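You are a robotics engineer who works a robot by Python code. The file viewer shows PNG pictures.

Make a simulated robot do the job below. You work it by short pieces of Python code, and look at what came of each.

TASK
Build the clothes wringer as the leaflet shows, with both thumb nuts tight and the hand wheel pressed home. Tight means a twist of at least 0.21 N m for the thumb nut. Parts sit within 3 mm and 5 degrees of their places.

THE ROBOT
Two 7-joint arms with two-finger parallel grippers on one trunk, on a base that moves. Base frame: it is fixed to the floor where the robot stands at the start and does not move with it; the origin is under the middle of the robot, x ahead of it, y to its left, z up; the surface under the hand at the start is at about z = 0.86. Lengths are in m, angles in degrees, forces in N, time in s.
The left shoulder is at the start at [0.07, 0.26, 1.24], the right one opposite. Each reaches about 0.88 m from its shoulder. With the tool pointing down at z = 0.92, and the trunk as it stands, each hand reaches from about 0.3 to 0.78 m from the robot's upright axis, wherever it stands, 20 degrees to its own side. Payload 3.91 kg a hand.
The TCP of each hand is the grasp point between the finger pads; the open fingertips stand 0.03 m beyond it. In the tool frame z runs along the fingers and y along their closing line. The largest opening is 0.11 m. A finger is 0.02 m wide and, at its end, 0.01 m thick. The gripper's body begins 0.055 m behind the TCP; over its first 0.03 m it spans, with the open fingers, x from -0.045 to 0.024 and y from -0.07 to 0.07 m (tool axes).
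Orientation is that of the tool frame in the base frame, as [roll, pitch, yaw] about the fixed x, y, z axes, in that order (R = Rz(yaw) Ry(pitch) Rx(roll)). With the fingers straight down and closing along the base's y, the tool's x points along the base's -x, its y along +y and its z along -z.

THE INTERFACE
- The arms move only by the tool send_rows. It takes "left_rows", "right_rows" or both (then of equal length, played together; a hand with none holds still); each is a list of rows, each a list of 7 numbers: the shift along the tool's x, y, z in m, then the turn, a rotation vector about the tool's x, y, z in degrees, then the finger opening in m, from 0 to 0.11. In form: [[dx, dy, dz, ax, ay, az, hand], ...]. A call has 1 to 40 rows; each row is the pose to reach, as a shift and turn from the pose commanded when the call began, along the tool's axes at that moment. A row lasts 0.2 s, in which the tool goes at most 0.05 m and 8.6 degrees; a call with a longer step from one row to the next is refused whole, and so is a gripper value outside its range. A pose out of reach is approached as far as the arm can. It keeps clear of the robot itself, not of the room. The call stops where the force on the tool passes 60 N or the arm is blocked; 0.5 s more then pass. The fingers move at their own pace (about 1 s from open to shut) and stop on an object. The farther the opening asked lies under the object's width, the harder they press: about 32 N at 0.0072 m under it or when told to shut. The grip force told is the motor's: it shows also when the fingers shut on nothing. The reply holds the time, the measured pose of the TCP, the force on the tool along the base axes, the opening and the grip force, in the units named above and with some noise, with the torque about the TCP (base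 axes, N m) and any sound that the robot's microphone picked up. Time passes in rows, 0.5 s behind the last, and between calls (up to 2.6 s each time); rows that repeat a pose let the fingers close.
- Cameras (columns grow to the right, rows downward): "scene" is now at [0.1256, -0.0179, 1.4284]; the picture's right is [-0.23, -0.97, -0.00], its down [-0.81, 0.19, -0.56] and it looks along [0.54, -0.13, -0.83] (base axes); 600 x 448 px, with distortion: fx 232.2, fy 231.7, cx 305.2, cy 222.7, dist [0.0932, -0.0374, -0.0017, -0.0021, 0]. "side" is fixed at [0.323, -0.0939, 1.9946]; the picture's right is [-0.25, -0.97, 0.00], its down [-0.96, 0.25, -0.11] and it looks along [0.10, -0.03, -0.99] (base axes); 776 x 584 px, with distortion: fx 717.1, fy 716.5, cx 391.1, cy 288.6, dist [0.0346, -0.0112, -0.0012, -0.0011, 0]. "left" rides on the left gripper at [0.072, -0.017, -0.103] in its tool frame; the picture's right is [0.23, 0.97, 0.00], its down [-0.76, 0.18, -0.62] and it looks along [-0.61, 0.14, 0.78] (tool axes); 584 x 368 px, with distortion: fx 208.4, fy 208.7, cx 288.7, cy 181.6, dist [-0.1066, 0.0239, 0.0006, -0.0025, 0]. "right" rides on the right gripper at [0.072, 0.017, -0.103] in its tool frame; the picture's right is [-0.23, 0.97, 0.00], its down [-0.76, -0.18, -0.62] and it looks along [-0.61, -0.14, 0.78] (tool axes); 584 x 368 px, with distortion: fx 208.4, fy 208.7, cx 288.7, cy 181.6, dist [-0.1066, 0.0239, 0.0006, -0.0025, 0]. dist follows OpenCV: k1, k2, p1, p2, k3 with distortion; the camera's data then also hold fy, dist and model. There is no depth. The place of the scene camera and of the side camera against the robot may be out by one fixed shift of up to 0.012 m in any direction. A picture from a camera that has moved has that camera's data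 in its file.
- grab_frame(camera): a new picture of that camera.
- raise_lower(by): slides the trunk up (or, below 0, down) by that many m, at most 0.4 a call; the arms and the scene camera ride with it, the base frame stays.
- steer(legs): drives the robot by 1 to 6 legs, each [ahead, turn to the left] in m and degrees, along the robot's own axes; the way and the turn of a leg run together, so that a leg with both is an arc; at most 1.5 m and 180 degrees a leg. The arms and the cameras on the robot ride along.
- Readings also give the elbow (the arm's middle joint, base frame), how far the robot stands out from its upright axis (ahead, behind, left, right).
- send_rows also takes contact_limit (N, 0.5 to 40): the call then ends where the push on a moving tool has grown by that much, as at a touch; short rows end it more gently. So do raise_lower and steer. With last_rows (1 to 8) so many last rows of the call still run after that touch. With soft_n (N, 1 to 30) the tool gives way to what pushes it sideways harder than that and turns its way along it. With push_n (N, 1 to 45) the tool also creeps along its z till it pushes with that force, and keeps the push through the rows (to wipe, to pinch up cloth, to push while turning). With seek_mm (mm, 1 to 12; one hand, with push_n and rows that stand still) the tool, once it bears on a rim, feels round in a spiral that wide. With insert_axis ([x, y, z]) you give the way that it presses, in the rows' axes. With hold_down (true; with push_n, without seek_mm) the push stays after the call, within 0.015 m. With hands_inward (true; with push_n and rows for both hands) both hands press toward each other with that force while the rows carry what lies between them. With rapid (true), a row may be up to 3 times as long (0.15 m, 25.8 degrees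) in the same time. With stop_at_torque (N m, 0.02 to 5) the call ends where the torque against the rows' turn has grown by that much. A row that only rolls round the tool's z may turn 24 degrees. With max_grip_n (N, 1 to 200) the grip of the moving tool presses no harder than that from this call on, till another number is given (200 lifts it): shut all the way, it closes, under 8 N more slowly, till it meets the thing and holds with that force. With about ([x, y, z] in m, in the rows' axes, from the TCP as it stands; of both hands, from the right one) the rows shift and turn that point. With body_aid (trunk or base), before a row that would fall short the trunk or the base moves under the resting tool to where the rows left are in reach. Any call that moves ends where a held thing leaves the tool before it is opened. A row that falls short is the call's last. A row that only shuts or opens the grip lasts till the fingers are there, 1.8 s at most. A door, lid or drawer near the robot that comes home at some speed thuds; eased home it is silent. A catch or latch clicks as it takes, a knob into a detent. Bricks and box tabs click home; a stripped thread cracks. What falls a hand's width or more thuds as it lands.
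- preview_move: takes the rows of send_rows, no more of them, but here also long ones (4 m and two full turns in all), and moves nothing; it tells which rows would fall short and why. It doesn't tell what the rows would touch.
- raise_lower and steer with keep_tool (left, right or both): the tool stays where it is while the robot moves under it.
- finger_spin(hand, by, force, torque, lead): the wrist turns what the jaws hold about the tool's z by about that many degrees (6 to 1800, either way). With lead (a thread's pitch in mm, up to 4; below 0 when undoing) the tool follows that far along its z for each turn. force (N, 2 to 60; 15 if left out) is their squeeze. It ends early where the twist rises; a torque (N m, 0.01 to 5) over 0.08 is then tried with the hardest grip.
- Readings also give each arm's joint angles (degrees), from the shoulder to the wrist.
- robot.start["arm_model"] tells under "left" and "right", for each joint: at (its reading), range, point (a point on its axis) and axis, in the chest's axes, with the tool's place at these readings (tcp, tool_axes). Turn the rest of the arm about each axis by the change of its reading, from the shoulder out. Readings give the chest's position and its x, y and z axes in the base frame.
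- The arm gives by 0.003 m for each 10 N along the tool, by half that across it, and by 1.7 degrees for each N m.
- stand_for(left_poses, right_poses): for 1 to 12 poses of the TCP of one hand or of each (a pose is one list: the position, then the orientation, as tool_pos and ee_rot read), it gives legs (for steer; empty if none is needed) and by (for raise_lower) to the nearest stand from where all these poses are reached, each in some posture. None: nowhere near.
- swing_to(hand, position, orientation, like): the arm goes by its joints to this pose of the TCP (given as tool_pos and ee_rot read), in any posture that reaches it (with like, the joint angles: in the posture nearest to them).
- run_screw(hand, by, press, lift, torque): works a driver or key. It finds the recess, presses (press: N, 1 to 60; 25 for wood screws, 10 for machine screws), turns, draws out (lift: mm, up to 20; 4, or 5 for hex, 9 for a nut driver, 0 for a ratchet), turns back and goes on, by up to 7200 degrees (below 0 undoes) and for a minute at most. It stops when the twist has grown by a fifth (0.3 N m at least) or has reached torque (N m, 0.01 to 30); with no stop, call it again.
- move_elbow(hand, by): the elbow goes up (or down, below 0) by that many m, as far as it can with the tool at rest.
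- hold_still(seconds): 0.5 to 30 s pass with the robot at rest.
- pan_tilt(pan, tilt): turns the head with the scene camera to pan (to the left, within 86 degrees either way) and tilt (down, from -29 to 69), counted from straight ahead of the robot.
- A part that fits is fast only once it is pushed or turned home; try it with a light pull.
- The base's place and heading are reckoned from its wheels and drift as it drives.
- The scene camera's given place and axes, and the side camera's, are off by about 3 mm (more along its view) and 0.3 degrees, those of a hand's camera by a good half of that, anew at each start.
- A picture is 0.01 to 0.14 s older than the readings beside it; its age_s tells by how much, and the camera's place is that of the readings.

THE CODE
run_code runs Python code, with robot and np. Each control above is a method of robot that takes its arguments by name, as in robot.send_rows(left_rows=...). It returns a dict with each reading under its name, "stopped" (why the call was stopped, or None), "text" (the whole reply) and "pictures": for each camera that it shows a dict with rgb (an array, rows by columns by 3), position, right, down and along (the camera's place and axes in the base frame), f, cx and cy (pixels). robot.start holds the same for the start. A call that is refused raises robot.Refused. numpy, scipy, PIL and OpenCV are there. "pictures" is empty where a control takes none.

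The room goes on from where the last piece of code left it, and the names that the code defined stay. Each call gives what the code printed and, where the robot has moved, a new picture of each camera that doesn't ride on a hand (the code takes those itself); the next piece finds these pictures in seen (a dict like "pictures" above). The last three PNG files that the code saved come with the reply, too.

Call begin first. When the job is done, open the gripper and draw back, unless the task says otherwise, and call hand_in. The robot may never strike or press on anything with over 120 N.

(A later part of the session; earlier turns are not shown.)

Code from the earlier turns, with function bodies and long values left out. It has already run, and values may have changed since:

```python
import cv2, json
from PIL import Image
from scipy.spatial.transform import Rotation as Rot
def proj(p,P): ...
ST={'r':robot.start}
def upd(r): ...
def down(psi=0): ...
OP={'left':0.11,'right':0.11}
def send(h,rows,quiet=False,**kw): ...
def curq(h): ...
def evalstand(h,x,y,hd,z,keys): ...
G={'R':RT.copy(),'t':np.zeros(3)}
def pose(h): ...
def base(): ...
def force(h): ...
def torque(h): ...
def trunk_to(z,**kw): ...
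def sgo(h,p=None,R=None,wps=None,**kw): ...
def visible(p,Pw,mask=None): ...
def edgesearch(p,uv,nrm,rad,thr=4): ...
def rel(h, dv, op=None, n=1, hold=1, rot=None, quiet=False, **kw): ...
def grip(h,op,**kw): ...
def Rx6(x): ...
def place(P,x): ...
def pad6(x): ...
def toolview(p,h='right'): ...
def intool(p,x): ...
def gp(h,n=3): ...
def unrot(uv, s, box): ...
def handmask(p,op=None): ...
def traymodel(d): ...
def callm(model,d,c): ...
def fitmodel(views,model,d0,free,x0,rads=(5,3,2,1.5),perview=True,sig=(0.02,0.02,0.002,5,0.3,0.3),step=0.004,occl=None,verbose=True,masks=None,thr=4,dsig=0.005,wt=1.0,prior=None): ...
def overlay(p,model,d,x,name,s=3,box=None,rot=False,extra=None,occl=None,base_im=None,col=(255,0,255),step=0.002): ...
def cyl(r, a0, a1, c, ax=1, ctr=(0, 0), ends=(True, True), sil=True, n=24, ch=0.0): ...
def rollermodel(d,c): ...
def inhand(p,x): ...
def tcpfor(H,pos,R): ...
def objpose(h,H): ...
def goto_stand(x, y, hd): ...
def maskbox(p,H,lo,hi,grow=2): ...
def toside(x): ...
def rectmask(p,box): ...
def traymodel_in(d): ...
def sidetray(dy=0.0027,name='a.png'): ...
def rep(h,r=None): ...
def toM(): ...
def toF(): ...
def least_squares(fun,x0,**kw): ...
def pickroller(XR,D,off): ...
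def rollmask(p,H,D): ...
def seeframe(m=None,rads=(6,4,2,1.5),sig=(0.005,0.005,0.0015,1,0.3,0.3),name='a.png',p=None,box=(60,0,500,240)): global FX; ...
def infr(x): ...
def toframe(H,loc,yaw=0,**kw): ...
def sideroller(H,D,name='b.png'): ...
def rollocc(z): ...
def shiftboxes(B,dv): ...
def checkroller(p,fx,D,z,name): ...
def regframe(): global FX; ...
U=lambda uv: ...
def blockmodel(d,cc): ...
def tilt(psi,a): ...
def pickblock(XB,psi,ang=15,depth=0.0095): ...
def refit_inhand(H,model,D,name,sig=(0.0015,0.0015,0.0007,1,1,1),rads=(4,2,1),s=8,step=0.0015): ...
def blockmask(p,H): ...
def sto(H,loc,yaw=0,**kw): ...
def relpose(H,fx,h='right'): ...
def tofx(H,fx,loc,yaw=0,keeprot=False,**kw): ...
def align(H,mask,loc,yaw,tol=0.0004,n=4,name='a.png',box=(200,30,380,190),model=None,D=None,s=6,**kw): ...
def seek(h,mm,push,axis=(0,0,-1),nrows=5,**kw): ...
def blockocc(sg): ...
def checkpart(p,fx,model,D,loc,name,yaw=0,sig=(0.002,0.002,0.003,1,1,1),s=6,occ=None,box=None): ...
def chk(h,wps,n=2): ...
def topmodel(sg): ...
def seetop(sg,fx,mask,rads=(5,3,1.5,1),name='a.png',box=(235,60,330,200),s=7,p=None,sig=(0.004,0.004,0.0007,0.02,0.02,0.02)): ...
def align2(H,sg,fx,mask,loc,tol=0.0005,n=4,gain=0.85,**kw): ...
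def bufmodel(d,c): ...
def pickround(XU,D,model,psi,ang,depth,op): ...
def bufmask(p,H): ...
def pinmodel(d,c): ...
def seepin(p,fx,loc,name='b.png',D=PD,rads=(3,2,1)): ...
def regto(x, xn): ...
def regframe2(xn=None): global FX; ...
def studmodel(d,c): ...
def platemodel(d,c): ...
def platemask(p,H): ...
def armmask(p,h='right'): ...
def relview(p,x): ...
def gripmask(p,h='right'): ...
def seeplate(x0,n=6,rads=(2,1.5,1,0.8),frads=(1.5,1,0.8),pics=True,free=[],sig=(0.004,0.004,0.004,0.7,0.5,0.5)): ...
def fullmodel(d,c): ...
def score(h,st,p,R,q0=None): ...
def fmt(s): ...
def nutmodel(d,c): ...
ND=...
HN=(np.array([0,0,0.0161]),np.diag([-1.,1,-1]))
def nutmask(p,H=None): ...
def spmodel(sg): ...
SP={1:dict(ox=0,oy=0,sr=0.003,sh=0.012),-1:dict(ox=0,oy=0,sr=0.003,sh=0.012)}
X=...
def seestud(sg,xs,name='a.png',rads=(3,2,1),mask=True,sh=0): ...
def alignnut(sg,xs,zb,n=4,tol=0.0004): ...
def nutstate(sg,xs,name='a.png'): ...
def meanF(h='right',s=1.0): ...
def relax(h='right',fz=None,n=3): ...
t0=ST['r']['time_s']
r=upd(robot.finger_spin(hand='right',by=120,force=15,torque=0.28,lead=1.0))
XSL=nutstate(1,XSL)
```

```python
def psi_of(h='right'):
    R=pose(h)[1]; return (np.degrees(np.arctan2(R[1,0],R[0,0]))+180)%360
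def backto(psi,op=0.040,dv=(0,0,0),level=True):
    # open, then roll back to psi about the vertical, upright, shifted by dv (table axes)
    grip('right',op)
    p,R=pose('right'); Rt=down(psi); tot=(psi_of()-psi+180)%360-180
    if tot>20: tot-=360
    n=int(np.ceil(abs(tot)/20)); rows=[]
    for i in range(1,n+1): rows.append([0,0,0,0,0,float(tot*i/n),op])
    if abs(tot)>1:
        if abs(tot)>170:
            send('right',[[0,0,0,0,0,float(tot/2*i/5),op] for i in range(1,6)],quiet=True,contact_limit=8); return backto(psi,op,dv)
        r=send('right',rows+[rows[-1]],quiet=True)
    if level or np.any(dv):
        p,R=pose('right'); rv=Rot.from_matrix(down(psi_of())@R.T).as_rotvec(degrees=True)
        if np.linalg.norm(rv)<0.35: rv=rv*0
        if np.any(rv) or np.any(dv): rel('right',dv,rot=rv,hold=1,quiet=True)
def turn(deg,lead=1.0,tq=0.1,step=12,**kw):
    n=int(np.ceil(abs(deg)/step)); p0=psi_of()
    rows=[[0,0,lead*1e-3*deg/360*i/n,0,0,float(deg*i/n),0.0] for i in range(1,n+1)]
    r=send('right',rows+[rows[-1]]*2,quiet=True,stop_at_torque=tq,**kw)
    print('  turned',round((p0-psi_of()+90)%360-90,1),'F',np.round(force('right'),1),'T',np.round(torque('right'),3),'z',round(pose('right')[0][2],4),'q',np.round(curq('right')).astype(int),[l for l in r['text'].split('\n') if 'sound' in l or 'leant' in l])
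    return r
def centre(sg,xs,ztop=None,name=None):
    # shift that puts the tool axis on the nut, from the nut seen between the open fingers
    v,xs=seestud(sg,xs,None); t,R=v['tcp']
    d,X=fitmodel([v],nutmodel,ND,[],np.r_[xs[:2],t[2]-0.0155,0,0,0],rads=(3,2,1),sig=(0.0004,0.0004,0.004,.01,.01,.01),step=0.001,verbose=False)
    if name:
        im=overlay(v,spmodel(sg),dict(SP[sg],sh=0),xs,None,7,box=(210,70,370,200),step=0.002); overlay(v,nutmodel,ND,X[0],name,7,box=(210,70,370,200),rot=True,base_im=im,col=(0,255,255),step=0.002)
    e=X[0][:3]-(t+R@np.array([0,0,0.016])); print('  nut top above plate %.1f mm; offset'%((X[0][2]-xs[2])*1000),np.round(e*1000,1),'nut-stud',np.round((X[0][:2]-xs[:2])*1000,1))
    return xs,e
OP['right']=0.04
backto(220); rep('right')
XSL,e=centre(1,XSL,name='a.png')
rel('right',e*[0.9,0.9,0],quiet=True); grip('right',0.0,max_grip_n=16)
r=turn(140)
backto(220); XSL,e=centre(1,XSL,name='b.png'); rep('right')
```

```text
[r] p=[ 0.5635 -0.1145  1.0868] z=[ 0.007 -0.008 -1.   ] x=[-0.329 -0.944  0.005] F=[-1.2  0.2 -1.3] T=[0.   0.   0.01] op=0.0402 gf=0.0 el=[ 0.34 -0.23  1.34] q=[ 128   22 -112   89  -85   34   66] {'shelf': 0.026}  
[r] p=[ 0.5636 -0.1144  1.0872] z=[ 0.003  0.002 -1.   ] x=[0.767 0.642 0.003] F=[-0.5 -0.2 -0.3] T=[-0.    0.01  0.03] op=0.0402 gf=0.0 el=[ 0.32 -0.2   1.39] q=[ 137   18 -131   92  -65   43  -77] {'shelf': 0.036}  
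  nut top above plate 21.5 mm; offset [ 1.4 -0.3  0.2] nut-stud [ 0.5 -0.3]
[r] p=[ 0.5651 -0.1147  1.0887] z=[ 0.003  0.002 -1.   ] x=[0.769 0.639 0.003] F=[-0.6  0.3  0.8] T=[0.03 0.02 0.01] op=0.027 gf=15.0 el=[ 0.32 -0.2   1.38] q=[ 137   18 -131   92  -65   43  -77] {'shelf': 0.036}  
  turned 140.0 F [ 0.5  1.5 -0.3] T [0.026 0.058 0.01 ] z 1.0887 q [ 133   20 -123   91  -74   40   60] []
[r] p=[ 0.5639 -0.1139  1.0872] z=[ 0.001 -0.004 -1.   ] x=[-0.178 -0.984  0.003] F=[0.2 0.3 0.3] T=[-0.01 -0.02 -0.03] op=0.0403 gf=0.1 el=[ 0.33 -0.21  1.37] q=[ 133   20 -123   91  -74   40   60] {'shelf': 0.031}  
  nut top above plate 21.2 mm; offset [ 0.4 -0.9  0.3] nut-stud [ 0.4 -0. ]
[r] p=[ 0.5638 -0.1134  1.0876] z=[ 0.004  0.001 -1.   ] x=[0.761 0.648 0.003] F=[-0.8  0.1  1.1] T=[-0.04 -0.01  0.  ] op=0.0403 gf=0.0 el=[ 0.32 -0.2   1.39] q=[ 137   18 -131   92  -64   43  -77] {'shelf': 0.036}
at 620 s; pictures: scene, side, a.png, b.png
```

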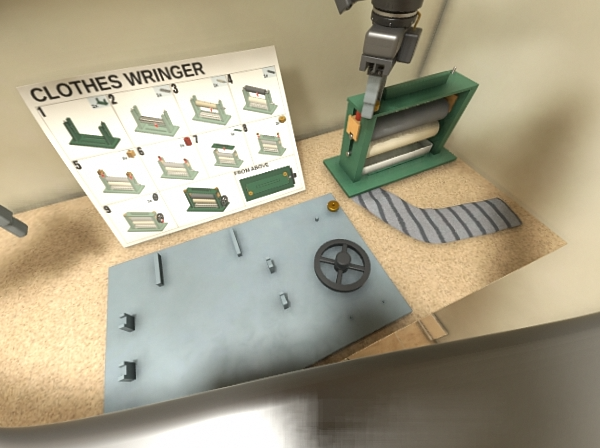

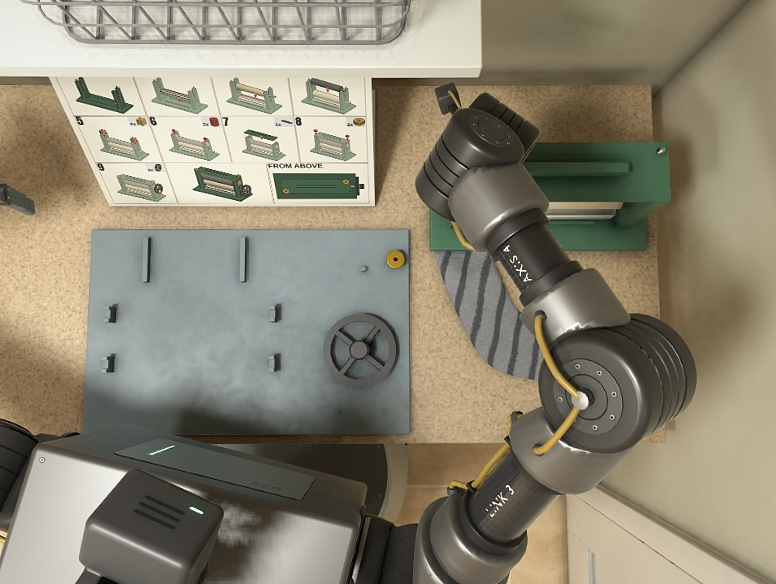

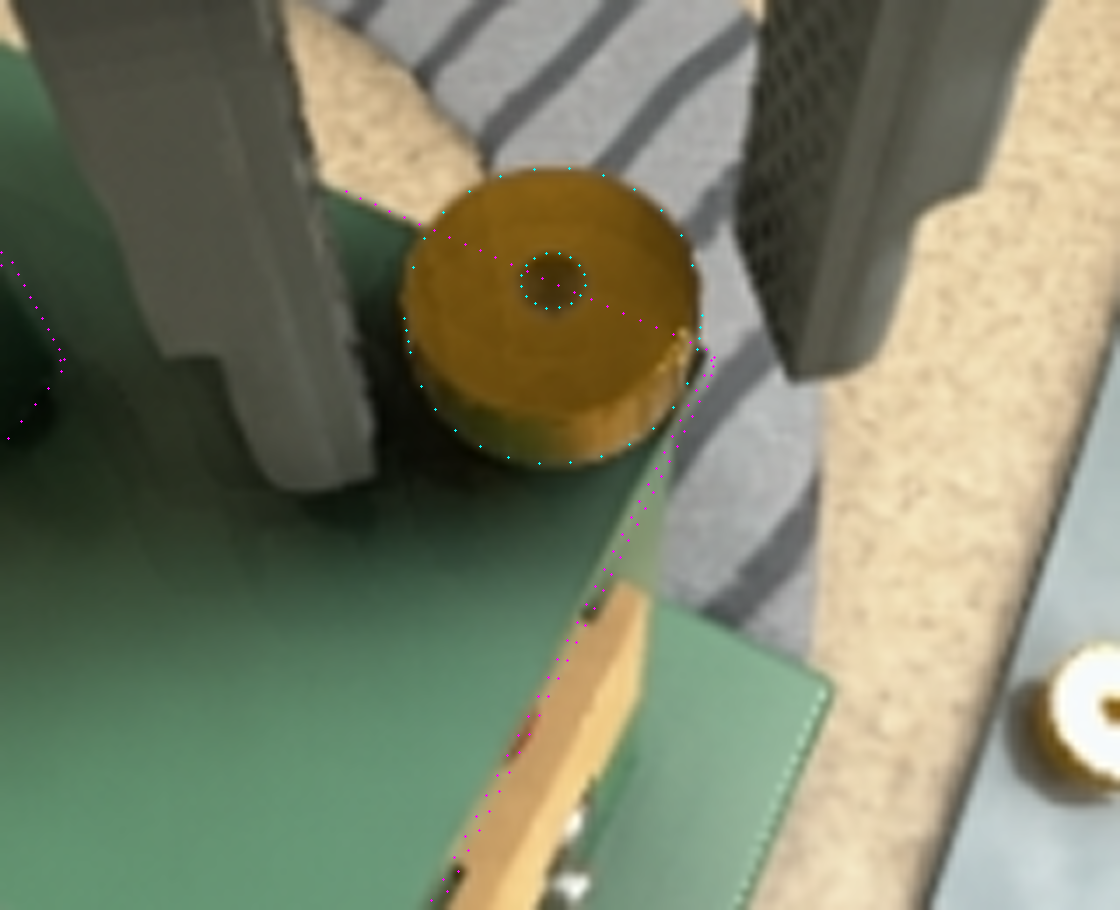

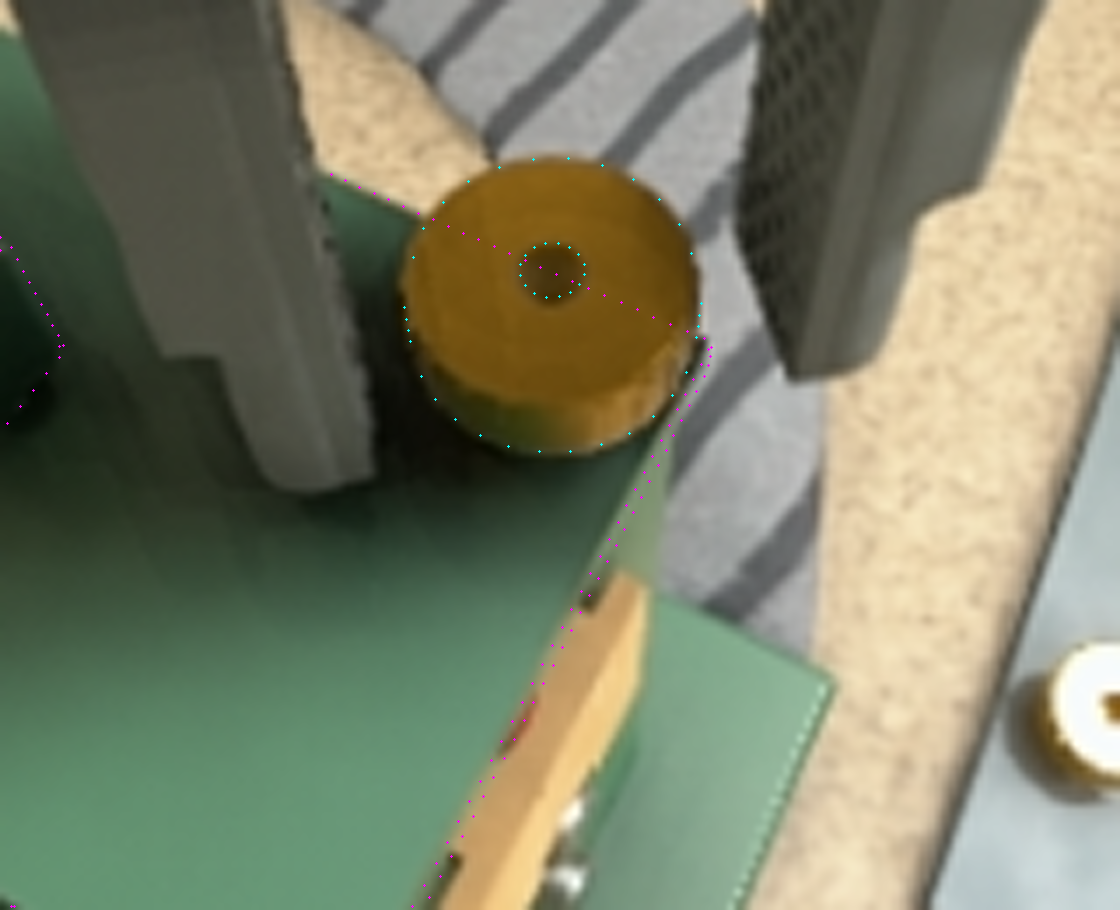

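```python
def strokes(sg,xs,n,psi0,deg,tq=0.09):
    for k in range(n):
        xs,e=centre(sg,xs)
        e=np.clip(e,-0.002,0.002)
        if np.abs(e).max()>0.0006: rel('right',e*[0.8,0.8,0.6],quiet=True)
        send('right',[[0,0,0,0,0,0,0.0]]*3,quiet=True,max_grip_n=16)
        r=turn(deg,tq=tq)
        if r['stopped'] or np.abs(force('right')).max()>10: return xs,r
        send('right',[[0,0,0,0,0,0,0.04]]*2,quiet=True)
        tot=-((psi0-psi_of())%360); m=int(np.ceil(abs(tot)/20))
        rows=[[0,0,0,0,0,float(tot*i/m),0.04] for i in range(1,m+1)]
        r=send('right',rows+[rows[-1]],quiet=True)
        if r['stopped']: return xs,r
        p,R=pose('right'); rv=Rot.from_matrix(down(psi_of())@R.T).as_rotvec(degrees=True)
        if np.linalg.norm(rv)>0.45: rel('right',[0,0,0],rot=rv,quiet=True)
    return xs,r
XSL,r=strokes(1,XSL,10,220,150); print(r['stopped']); rep('right')
XSL=nutstate(1,XSL)
```

```text
nut top above plate 20.9 mm; offset [ 0.4 -1.   0.2] nut-stud [0.3 0.1]
  turned 150.1 F [-1.4 -0.2 -0.8] T [-0.029 -0.007  0.   ] z 1.0888 q [ 133   20 -124   90  -74   40   70] []
  nut top above plate 20.4 mm; offset [-0.7  0.1  0.1] nut-stud [0.2 0.2]
  turned 150.1 F [1.4 1.  0.2] T [ 0.053 -0.007  0.03 ] z 1.0881 q [ 134   20 -124   91  -72   40   71] []
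  nut top above plate 20.3 mm; offset [0.9 0.6 0. ] nut-stud [0.2 0.3]
  turned 150.0 F [-0.7 -0.3  0.6] T [-0.022 -0.036  0.   ] z 1.0871 q [ 134   19 -125   91  -72   40   71] []
  nut top above plate 19.2 mm; offset [-0.5 -0.   0. ] nut-stud [0.2 0.3]
  turned 150.2 F [-0.5 -0.4  1.3] T [0.08 0.01 0.  ] z 1.0874 q [ 133   20 -124   91  -73   40   70] []
  nut top above plate 19.0 mm; offset [-0.1 -0.5  1. ] nut-stud [ 0.4 -0.2]
  turned 149.9 F [-0.4  2.2 -0.3] T [ 0.012  0.034 -0.03 ] z 1.0868 q [ 133   20 -124   91  -73   40   70] []
  nut top above plate 18.8 mm; offset [-0.3 -0.  -0.4] nut-stud [0.2 0.3]
  turned 150.0 F [-1.4 -0.6 -0.6] T [-0.005 -0.063 -0.04 ] z 1.0858 q [ 133   20 -124   91  -73   40   70] []
  nut top above plate 18.3 mm; offset [-0.9  0.2 -0.1] nut-stud [ 0.3 -0.1]
  turned 149.9 F [ 2.5 -0.8 -0.2] T [-0.027 -0.017 -0.03 ] z 1.0869 q [ 134   20 -125   91  -72   40   71] []
  nut top above plate 17.6 mm; offset [-0.1  0.1  0.1] nut-stud [0.2 0.3]
  turned 150.5 F [ 1.4 -3.   2. ] T [-0.061 -0.005 -0.03 ] z 1.0839 q [ 133   20 -123   91  -74   39   71] []
  nut top above plate 17.3 mm; offset [ 0.8 -0.4 -0.3] nut-stud [0.2 0.3]
[r] p=[ 0.5666 -0.1141  1.0867] z=[-0.002 -0.005 -1.   ] x=[ 0.916  0.402 -0.003] F=[-1.4 -0.5  0.5] T=[-0.05 -0.04 -0.01] op=0.0267 gf=12.8 el=[ 0.33 -0.21  1.37] q=[ 135   19 -128   92  -69   41  -62] {'shelf': 0.036} STOP:stopped in row 3 (right hand): the torque grew by the amount asked; the commanded pose is now the measured one 
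  turned 16.3 F [-1.4 -0.5  0.5] T [-0.051 -0.044 -0.01 ] z 1.0867 q [ 135   19 -128   92  -69   41  -62] []
stopped in row 3 (right hand): the torque grew by the amount asked; the commanded pose is now the measured one
[r] p=[ 0.5666 -0.1141  1.0867] z=[-0.002 -0.005 -1.   ] x=[ 0.916  0.402 -0.003] F=[-1.4 -0.5  0.5] T=[-0.05 -0.04 -0.01] op=0.0267 gf=12.8 el=[ 0.33 -0.21  1.37] q=[ 135   19 -128   92  -69   41  -62] {'shelf': 0.036} STOP:stopped in row 3 (right hand): the torque grew by the amount asked; the commanded pose is now the measured one 
TCP rel stud mm [ 0.6  0.5 34.1] nut top rel stud [ 1.1  0.4 19. ] nut in hand [ 0.5  0.2 15.1] psi 203.7
at 687 s; pictures: scene, side, a.png
```

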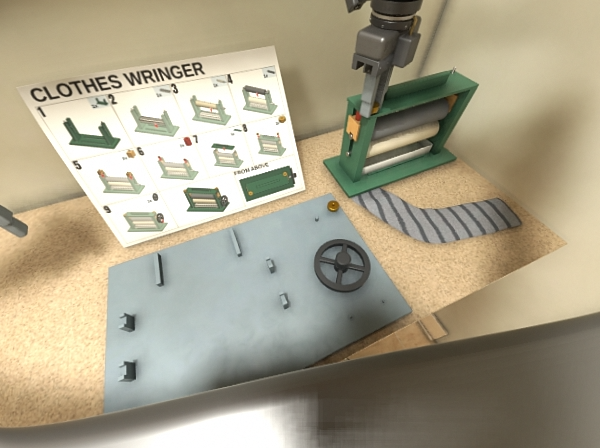

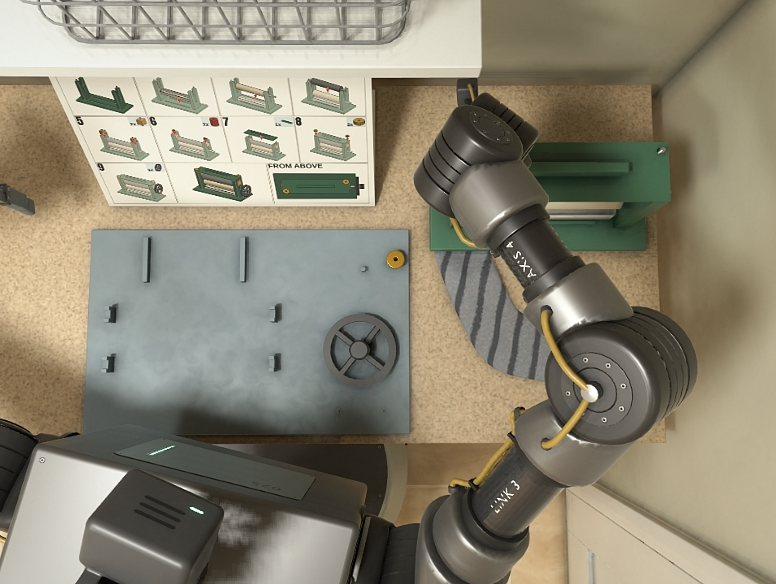

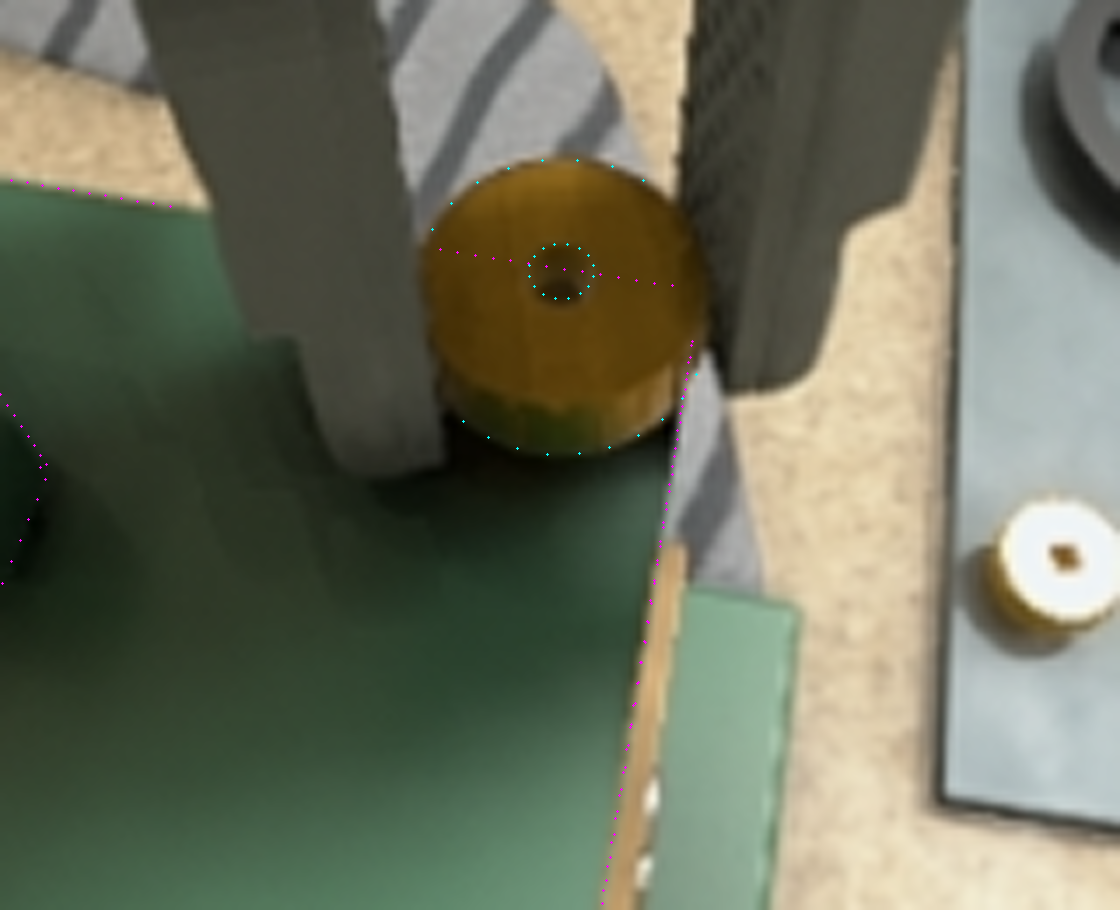

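```python
def meanT(n=4,h='right'):
    T=[]
    for i in range(n): upd(robot.hold_still(seconds=0.5)); T.append(torque(h))
    return np.mean(T,0)
send('right',[[0,0,0,0,0,0,0.0]]*3,max_grip_n=200)
T0=meanT(); print('T0',T0)
def tighten(target=0.27,step=3,nmax=14,T0=0):
    for i in range(nmax):
        r=send('right',[[0,0,0,0,0,step/2,0.0],[0,0,0,0,0,step,0.0],[0,0,0,0,0,step,0.0]],quiet=True)
        t1=torque('right')[2]; T=meanT(3); print(i,'psi %.1f'%psi_of(),'Tz %.3f (first %.3f)'%(T[2]-T0,t1),'F',np.round(force('right'),1),[l for l in r['text'].split('\n') if 'sound' in l])
        if T[2]-T0>=target or r['stopped']: return True
    return False
tighten(T0=0)
```

```text
[r] p=[ 0.5665 -0.1141  1.0867] z=[-0.    -0.004 -1.   ] x=[ 0.916  0.401 -0.002] F=[ 0.6 -0.3  1.1] T=[-0.02 -0.   -0.05] op=0.0263 gf=30.6 el=[ 0.33 -0.2   1.38] q=[ 135   19 -127   92  -69   41  -62] {'shelf': 0.036}  
T0 [ 0.0092 -0.0157 -0.0175]
0 psi 200.6 Tz -0.017 (first 0.030) F [ 1.  -1.9  0.5] []
1 psi 197.5 Tz -0.043 (first -0.030) F [ 0.6 -1.5  0.1] []
2 psi 194.9 Tz 0.010 (first 0.080) F [-0.2 -0.6  0.9] []
3 psi 191.9 Tz 0.020 (first 0.090) F [ 1.9 -1.5  0.6] []
4 psi 188.7 Tz 0.010 (first 0.020) F [ 1.2 -0.5  0.8] []
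5 psi 185.9 Tz 0.030 (first 0.070) F [ 1.2 -1.2  0.3] []
6 psi 182.9 Tz 0.033 (first 0.130) F [ 1.6 -0.8 -1.3] []
7 psi 179.8 Tz 0.043 (first 0.110) F [ 1.7 -0.9 -2.4] []
8 psi 176.7 Tz 0.033 (first 0.110) F [ 0.8 -1.6 -2.9] []
9 psi 173.7 Tz 0.037 (first 0.120) F [ 1.1 -1.  -1.5] []
10 psi 170.8 Tz 0.043 (first 0.090) F [ 1.6 -1.4 -0.8] []
11 psi 167.9 Tz 0.067 (first 0.130) F [ 0.7 -0.8 -3.3] []
12 psi 164.9 Tz 0.050 (first 0.140) F [ 1.3 -0.4 -4. ] []
13 psi 162.0 Tz 0.067 (first 0.120) F [ 1.6 -0.9  1. ] []
at 721 s; pictures: scene, side
```

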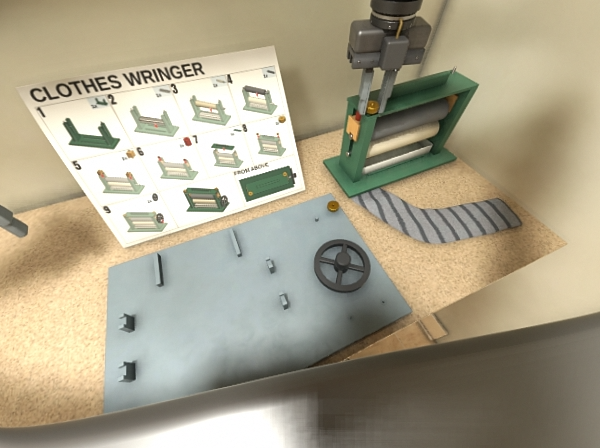

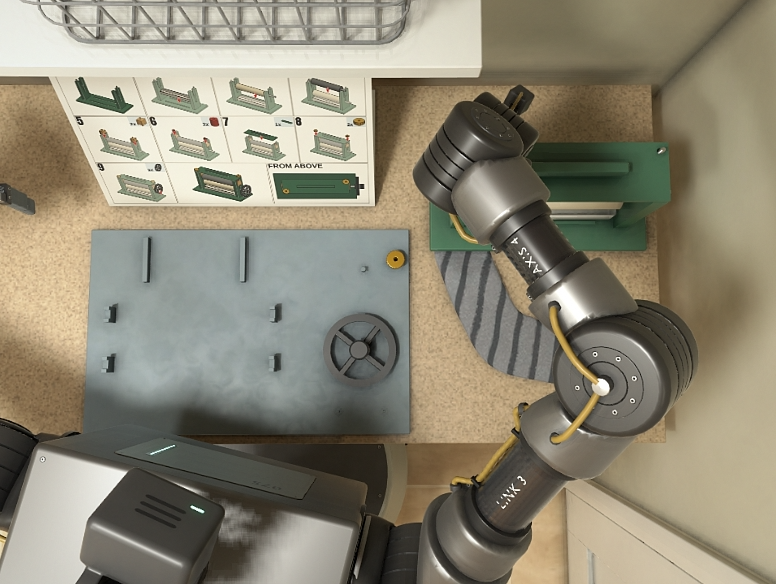

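```python
T0=meanT(4); print(T0)
r=turn(60,lead=0,tq=0.27-max(T0[2],0),step=2); print(r['stopped']); print([l for l in r['text'].split('\n') if not l.startswith('left')])
```

```text
[-0.0612 -0.013   0.0325]
[r] p=[ 0.5665 -0.1145  1.0867] z=[-0.002 -0.003 -1.   ] x=[ 0.494 -0.869  0.002] F=[-1.   0.4 -0.1] T=[ 0.02  0.04 -0.09] op=0.0252 gf=27.2 el=[ 0.33 -0.21  1.37] q=[ 133   20 -124   91  -73   40   21] {'shelf': 0.033} STOP:stopped in row 23 (right hand): the torque grew by the amount asked; the commanded pose is now the measured on 
  turned 42.4 F [-1.   0.4 -0.1] T [ 0.022  0.036 -0.09 ] z 1.0867 q [ 133   20 -124   91  -73   40   21] []
stopped in row 23 (right hand): the torque grew by the amount asked; the commanded pose is now the measured one
['time_s: 728.8', 'right_tool_pos: [0.4851, -0.2548, 1.0867]', 'right_ee_rot: [179.8, -0.1, -74.7]', 'right_force: [-0.9, 0.6, -0.1]', 'right_ft_torque: [0.03, 0.03, -0.09]', 'right_opening: 0.0252', 'right_gripper_force: 27.2', 'right_joint angles: [133.2, 19.5, -124.1, 90.6, -73.1, 40.1, 20.6]', 'right_elbow: [0.2365, -0.29, 1.3663]', "right joints allow a turn about the tool's z of: [150.0, -200.0]", 'trunk travel left (down, up): [-0.64, 0.3]', 'robot x, y, heading: [0.1084, 0.1943, -28.7]', 'stands out: [0.608, 0.284, 0.657, 0.442]', 'chest position: [0.1055, 0.1964, 1.1307]', 'chest axes: [[0.8766, -0.4813, 0.0], [0.4813, 0.8766, -0.0001], [0.0, 0.0001, 1.0]]', 'head pan, tilt: [-10.0, 55.0]', 'stops so far: 1', 'stopped in row 23 (right hand): the torque grew by the amount asked; the commanded pose is now the measured one']
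at 729 s; pictures: scene, side
```

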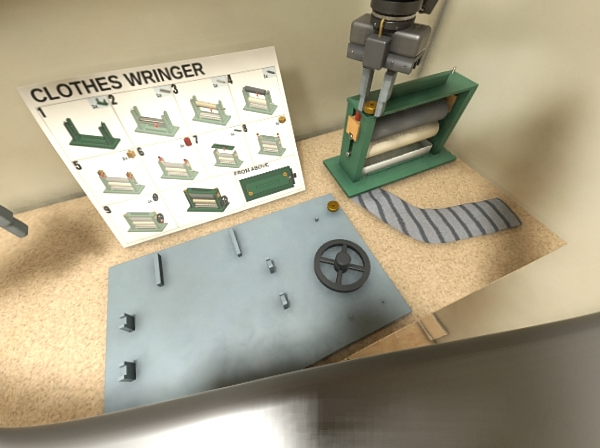

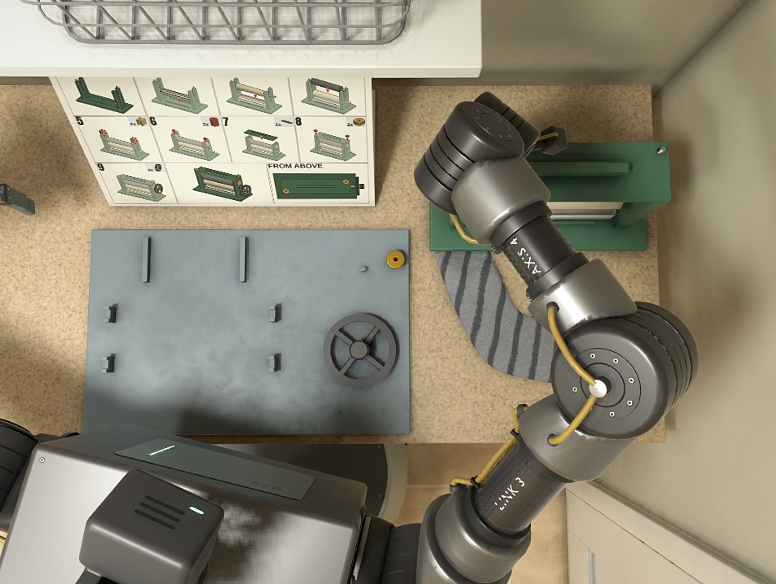

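```python
def regrip(sg,xs,psi0):
    send('right',[[0,0,0,0,0,0,0.04]]*2,quiet=True)
    tot=-((psi0-psi_of()+30)%360-30); m=max(int(np.ceil(abs(tot)/20)),1)
    rows=[[0,0,0,0,0,float(tot*i/m),0.04] for i in range(1,m+1)]
    r=send('right',rows+[rows[-1]],quiet=True)
    xs,e=centre(sg,xs); e=np.clip(e,-0.002,0.002)
    if np.abs(e).max()>0.0006: rel('right',e*[0.8,0.8,0.6],quiet=True)
    send('right',[[0,0,0,0,0,0,0.0]]*4,quiet=True,max_grip_n=200)
    return xs
XSL=regrip(1,XSL,200); T0=meanT(4); print(T0,ST['r']['right_gripper_force'])
r=turn(40,lead=0,tq=0.30,step=1.5); print(r['stopped'])
XSL=regrip(1,XSL,200); T0=meanT(4); print(T0,ST['r']['right_gripper_force'])
r=turn(12,lead=0,tq=0.24,step=1.0); print(r['stopped'])
```

```text
nut top above plate 17.5 mm; offset [ 0.2 -0.2  1.5] nut-stud [0.3 0.3]
[0.0558 0.0039 0.04  ] 32.2
[r] p=[ 0.566  -0.1151  1.0862] z=[-0.004 -0.001 -1.   ] x=[ 0.991 -0.134 -0.003] F=[-0.6 -0.4  0.3] T=[ 0.01  0.   -0.02] op=0.026 gf=32.2 el=[ 0.34 -0.21  1.37] q=[ 133   19 -125   91  -73   40  -32] {'shelf': 0.034} STOP:stopped in row 21 (right hand): the torque grew by the amount asked; the commanded pose is now the measured on 
  turned 28.1 F [-0.6 -0.4  0.3] T [ 0.01   0.002 -0.02 ] z 1.0862 q [ 133   19 -125   91  -73   40  -32] []
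stopped in row 21 (right hand): the torque grew by the amount asked; the commanded pose is now the measured one
  nut top above plate 17.4 mm; offset [ 0.2 -0.3 -0.7] nut-stud [0.3 0.3]
[-0.0024 -0.0006 -0.015 ] 31.8
  turned 11.8 F [ 1.1 -1.2  1. ] T [ 0.022 -0.046  0.   ] z 1.0856 q [ 134   19 -126   91  -71   41  -47] []
None
at 754 s; pictures: scene, side
```

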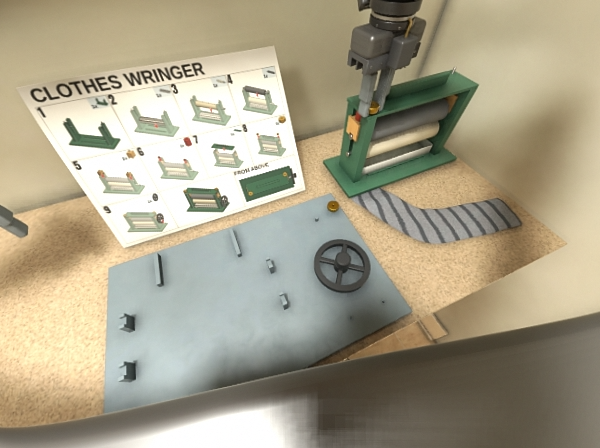

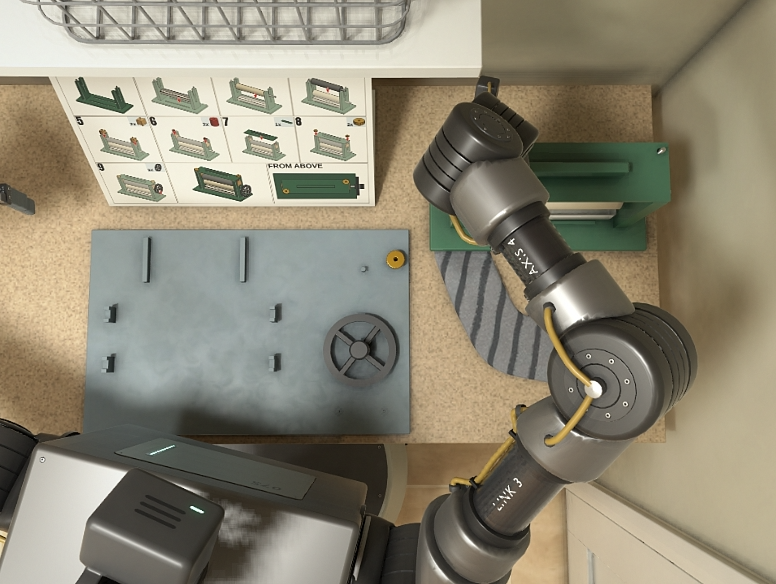

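```python
print([l for l in r['text'].split('\n') if not l.startswith('left')][-6:]); print(list(r.keys()))
def nutcrop(n=10):
    v=gp('right',n); t,R=v['tcp']; g=np.linspace(-0.019,0.019,300); xx,yy=np.meshgrid(g,g)
    P=t+np.c_[yy.ravel(),-xx.ravel(),np.full(xx.size,0.016)]@R.T; uv=proj(v,P).astype(np.float32).reshape(300,300,2)
    im=cv2.remap(v['rgb'].astype(np.float32),uv[...,0],uv[...,1],cv2.INTER_CUBIC); L=im[...,0]
    hp=L-cv2.GaussianBlur(L,(0,0),14); return np.vstack([np.clip(im,0,255).astype(np.uint8),np.repeat(np.clip(128+hp*14,0,255).astype(np.uint8)[...,None],3,2)])
ims=[nutcrop()]
for i in range(12):
    r=send('right',[[0,0,0,0,0,3.0,0.0]],quiet=True); print(i,'psi %.1f'%psi_of(),'Tz',round(torque('right')[2],3),'op',r['right_opening'],'gf',r['right_gripper_force'],'F',np.round(force('right'),1))
    if i%4==3: ims.append(nutcrop())
Image.fromarray(np.hstack(ims)).save('a.png')
```

```text
['robot x, y, heading: [0.1085, 0.1943, -28.7]', 'stands out: [0.647, 0.284, 0.657, 0.439]', 'chest position: [0.1058, 0.1962, 1.1306]', 'chest axes: [[0.8766, -0.4812, -0.0004], [0.4812, 0.8766, 0.0], [0.0003, -0.0002, 1.0]]', 'head pan, tilt: [-10.0, 55.0]', 'stops so far: 1']
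['stopped', 'text', 'time_s', 'left_tool_pos', 'left_ee_rot', 'left_force', 'left_mean force', 'left_ft_torque', 'left_opening', 'left_gripper_force', 'left_joint angles', 'left_elbow', 'right_tool_pos', 'right_ee_rot', 'right_force', 'right_mean force', 'right_ft_torque', 'right_opening', 'right_gripper_force', 'right_joint angles', 'right_elbow', "right joints allow a turn about the tool's z of", 'trunk travel left (down, up)', 'robot x, y, heading', 'stands out', 'chest position', 'chest axes', 'head pan, tilt', 'stops so far', 'pictures']
0 psi 185.1 Tz -0.01 op 0.0256 gf 31.8 F [ 1.3 -1.1  0.1]
1 psi 182.1 Tz 0.04 op 0.0254 gf 32.1 F [ 0.4 -0.6 -0.2]
2 psi 179.6 Tz 0.26 op 0.0253 gf 31.5 F [ 0.  -0.8 -0.1]
3 psi 176.7 Tz 0.39 op 0.0253 gf 32.1 F [ 2.6 -1.4  0.9]
4 psi 173.6 Tz 0.32 op 0.0252 gf 32.0 F [ 1.6 -0.3  0.4]
5 psi 170.6 Tz 0.37 op 0.0252 gf 31.9 F [ 1.9 -2.3  1.5]
6 psi 167.8 Tz 0.37 op 0.0252 gf 32.0 F [ 2.1 -1.8  1.9]
7 psi 164.4 Tz 0.39 op 0.0252 gf 31.3 F [ 1.9 -0.6  0.3]
8 psi 161.8 Tz 0.38 op 0.0253 gf 32.6 F [ 0.6 -2.  -1. ]
9 psi 158.8 Tz 0.36 op 0.0253 gf 32.3 F [-0.1  2.5 -0.2]
10 psi 155.7 Tz 0.34 op 0.0253 gf 31.8 F [-1.   2.5 -0.3]
11 psi 152.1 Tz 0.25 op 0.0253 gf 32.0 F [ 0.5  1.5 -0.2]
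at 760 s; pictures: scene, side, a.png
```

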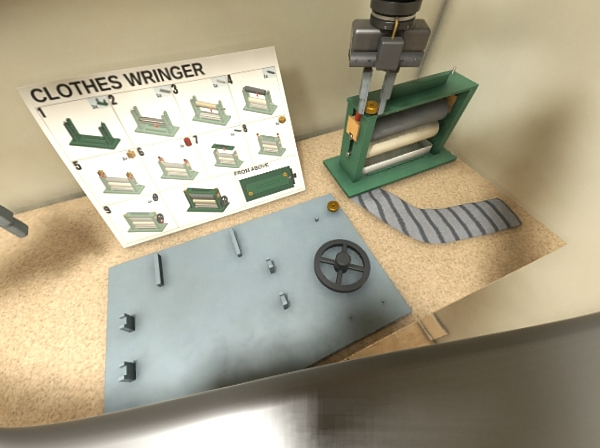

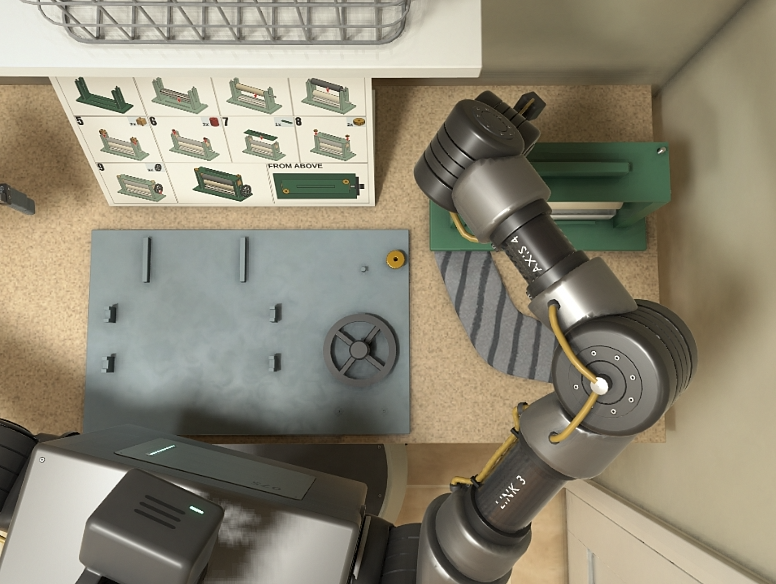

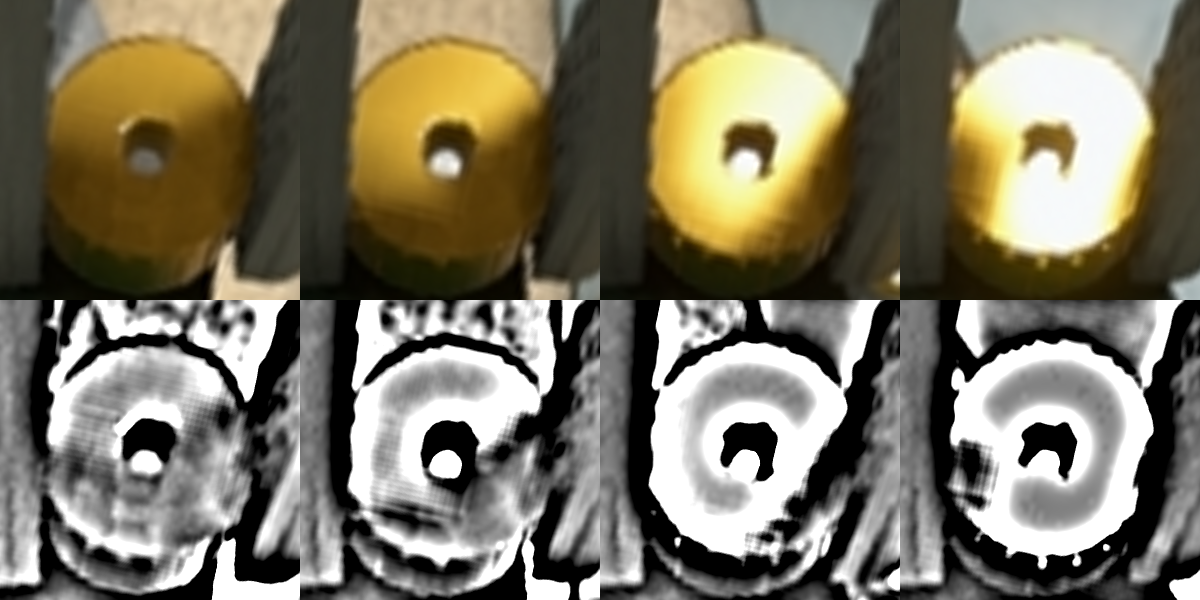

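```python
print(r['text'])
print(meanT(3), ST['r']['right_opening'], psi_of())
```

```text
time_s: 760.4
left_tool_pos: [0.6343, 0.386, 1.0388]
left_ee_rot: [-179.8, 0.0, -8.5]
left_force: [-0.7, 0.2, -0.5]
left_ft_torque: [-0.02, 0.02, 0.0]
left_opening: 0.11
left_gripper_force: 0.0
left_joint angles: [152.4, 60.2, -134.0, 128.8, -84.0, 29.1, -11.1]
left_elbow: [0.5472, 0.613, 1.3051]
right_tool_pos: [0.4852, -0.2557, 1.0857]
right_ee_rot: [179.7, 0.3, -42.2]
right_force: [0.8, 1.3, -0.2]
right_ft_torque: [0.04, 0.0, 0.25]
right_opening: 0.0253
right_gripper_force: 32.0
right_joint angles: [132.6, 19.7, -123.2, 90.2, -74.3, 39.8, -12.5]
right_elbow: [0.24, -0.2928, 1.3626]
right joints allow a turn about the tool's z of: [180.0, -170.0]
trunk travel left (down, up): [-0.64, 0.3]
robot x, y, heading: [0.1085, 0.1943, -28.7]
stands out: [0.644, 0.284, 0.657, 0.443]
chest position: [0.1071, 0.195, 1.1318]
chest axes: [[0.8765, -0.4814, -0.0003], [0.4814, 0.8765, -0.0001], [0.0003, 0.0, 1.0]]
head pan, tilt: [-10.0, 55.0]
stops so far: 1
[0.0032 0.0008 0.12  ] 0.0253 152.02179742242754
at 762 s; pictures: scene, side
```

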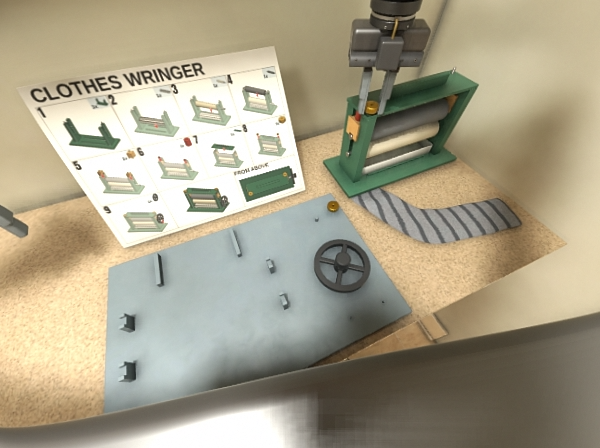

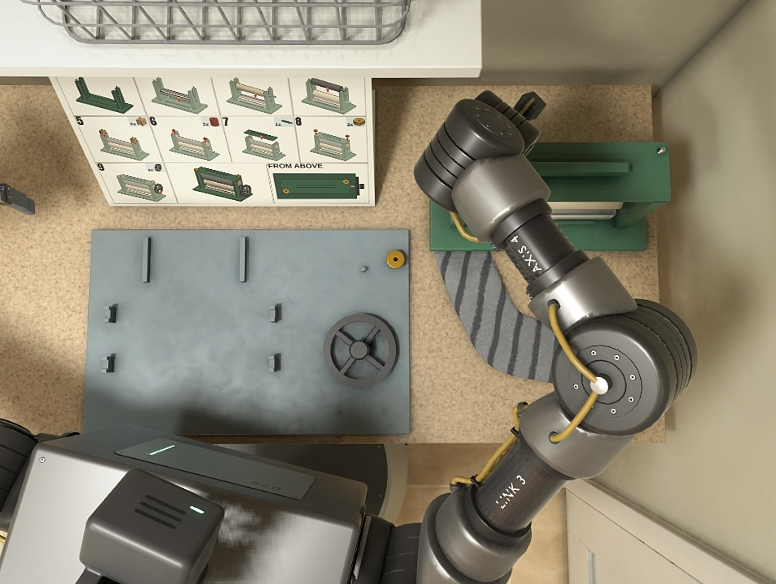

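```python
KNOWN=('time_s','left_','right_','trunk travel','robot x','stands out','chest ','head pan','stops so far','stopped','right joints','left joints')
def upd(r):
    if 'left_tool_pos' in r:
        ST['r']=r
        ex=[l for l in r['text'].split('\n') if l and not l.startswith(KNOWN)]
        if ex: print('   >>',' | '.join(ex))
    return r
r=send('right',[[0,0,0,0,0,2.0,0.0]],quiet=True); print('psi %.1f'%psi_of(),'Tz',round(torque('right')[2],3),'op',r['right_opening'])
for i in range(2): upd(robot.hold_still(seconds=0.5)); print(ST['r']['time_s'],round(torque('right')[2],3))
```

```text
psi 150.8 Tz 0.35 op 0.0253
762.9 0.17
763.4 0.09
at 763 s; pictures: scene, side
```

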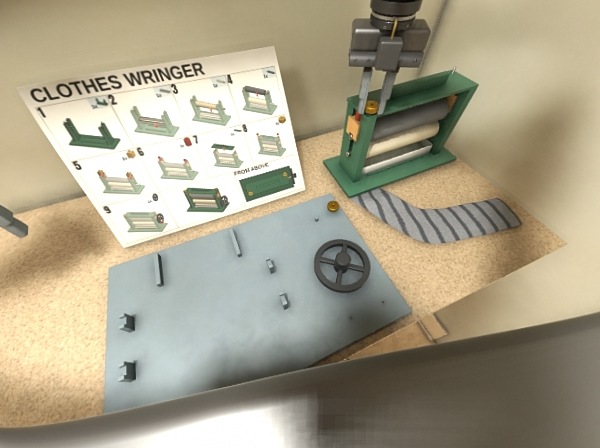

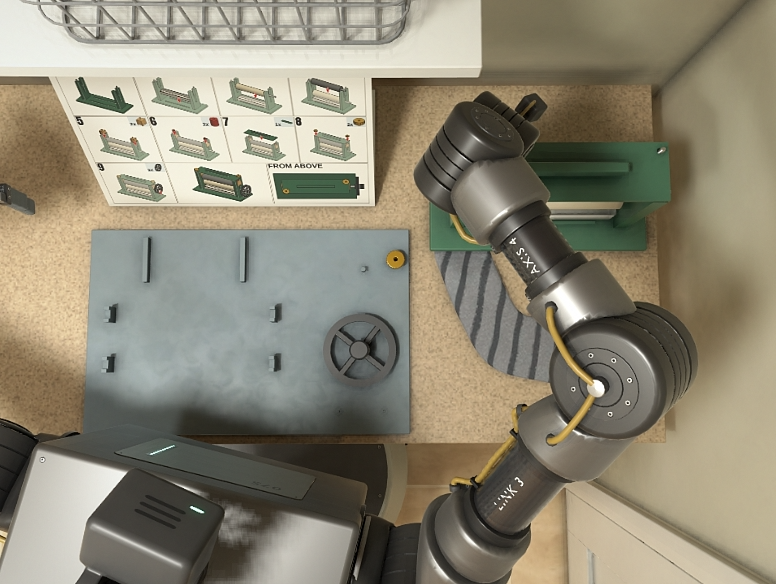

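```python
grip('right',0.045)
r=rel('right',[0,0,0.021],n=3,hold=1,contact_limit=5)
r=sgo('right',[0.49,-0.09,1.11],down(140))
r=trunk_to(1.18,keep_tool='both')
XN2m=np.r_[0.5025,-0.019,0.885,0,0,0]
ks={'a%d'%psi:(XN2m[:3]+[0,0,0.0165],down(psi)) for psi in (70,90,110)}; evalstand('right',*base(),1.18,ks)
# room round the hand at nut 2: distance of hand parts to the frame's left post and the plate
for psi in (60,75,90,110,130):
    R=down(psi); t=XN2m[:3]+[0,0,0.0165]
    P=np.array([[x,y,z] for x in (0.045,0.115) for y in (-0.008,0.042) for z in (-0.135,-0.085)]+[[x,y,z] for x in (-0.047,0.03) for y in (-0.072,0.072) for z in (-0.13,-0.055)])@R.T+t
    lo=np.array([0.552,-0.385,0.86]); hi=np.array([0.635,-0.098,1.07]); dd=np.linalg.norm(np.maximum(0,np.maximum(lo-P,P-hi)),axis=1)
    print(psi,'frame',dd.min().round(3),'max X',P[:,0].max().round(3))
```

```text
[r] p=[ 0.5654 -0.1158  1.0858] z=[-0.004 -0.004 -1.   ] x=[ 0.864 -0.503 -0.002] F=[-0.2  0.6  0. ] T=[0.   0.   0.01] op=0.045 gf=0.1 el=[ 0.34 -0.21  1.37] q=[ 134   19 -125   91  -72   40  -10] {'shelf': 0.031}  
[r] p=[ 0.5658 -0.1147  1.1073] z=[-0.003 -0.005 -1.   ] x=[ 0.864 -0.504  0.   ] F=[ 0.1 -0.6 -0.6] T=[-0.03  0.02  0.01] op=0.045 gf=0.1 el=[ 0.33 -0.2   1.38] q=[ 136   18 -125   88  -74   43  -12] {'shelf': 0.017}  
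[r] p=[ 0.4899 -0.0925  1.1091] z=[-0.002  0.004 -1.   ] x=[ 0.773 -0.634 -0.003] F=[ 0.9 -0.5  0.1] T=[0.01 0.01 0.01] op=0.045 gf=0.2 el=[ 0.28 -0.24  1.39] q=[ 141   26 -120  109  -71   41   14]   
chest z 1.1765 None
stand right 0.09044018240561424 0.22743491009949088 -14.378202577572447 1.18
   a70 [ 108.   17. -120.  114.  -61.    6.  100.] m 23 el [ 0.42 -0.21  1.28] wall 0.203 0.177 shelf 0.169 0.104
   a90 [ 106.   18. -117.  114.  -64.    5.   80.] m 20 el [ 0.42 -0.22  1.27] wall 0.197 0.177 shelf 0.179 0.104
   a110 [ 107.   17. -118.  114.  -63.    5.   60.] m 21 el [ 0.42 -0.21  1.27] wall 0.199 0.177 shelf 0.174 0.104
60 frame 0.017 max X 0.588
75 frame 0.031 max X 0.584
90 frame 0.042 max X 0.574
110 frame 0.003 max X 0.58
130 frame 0.0 max X 0.583
at 769 s; pictures: scene, side
```

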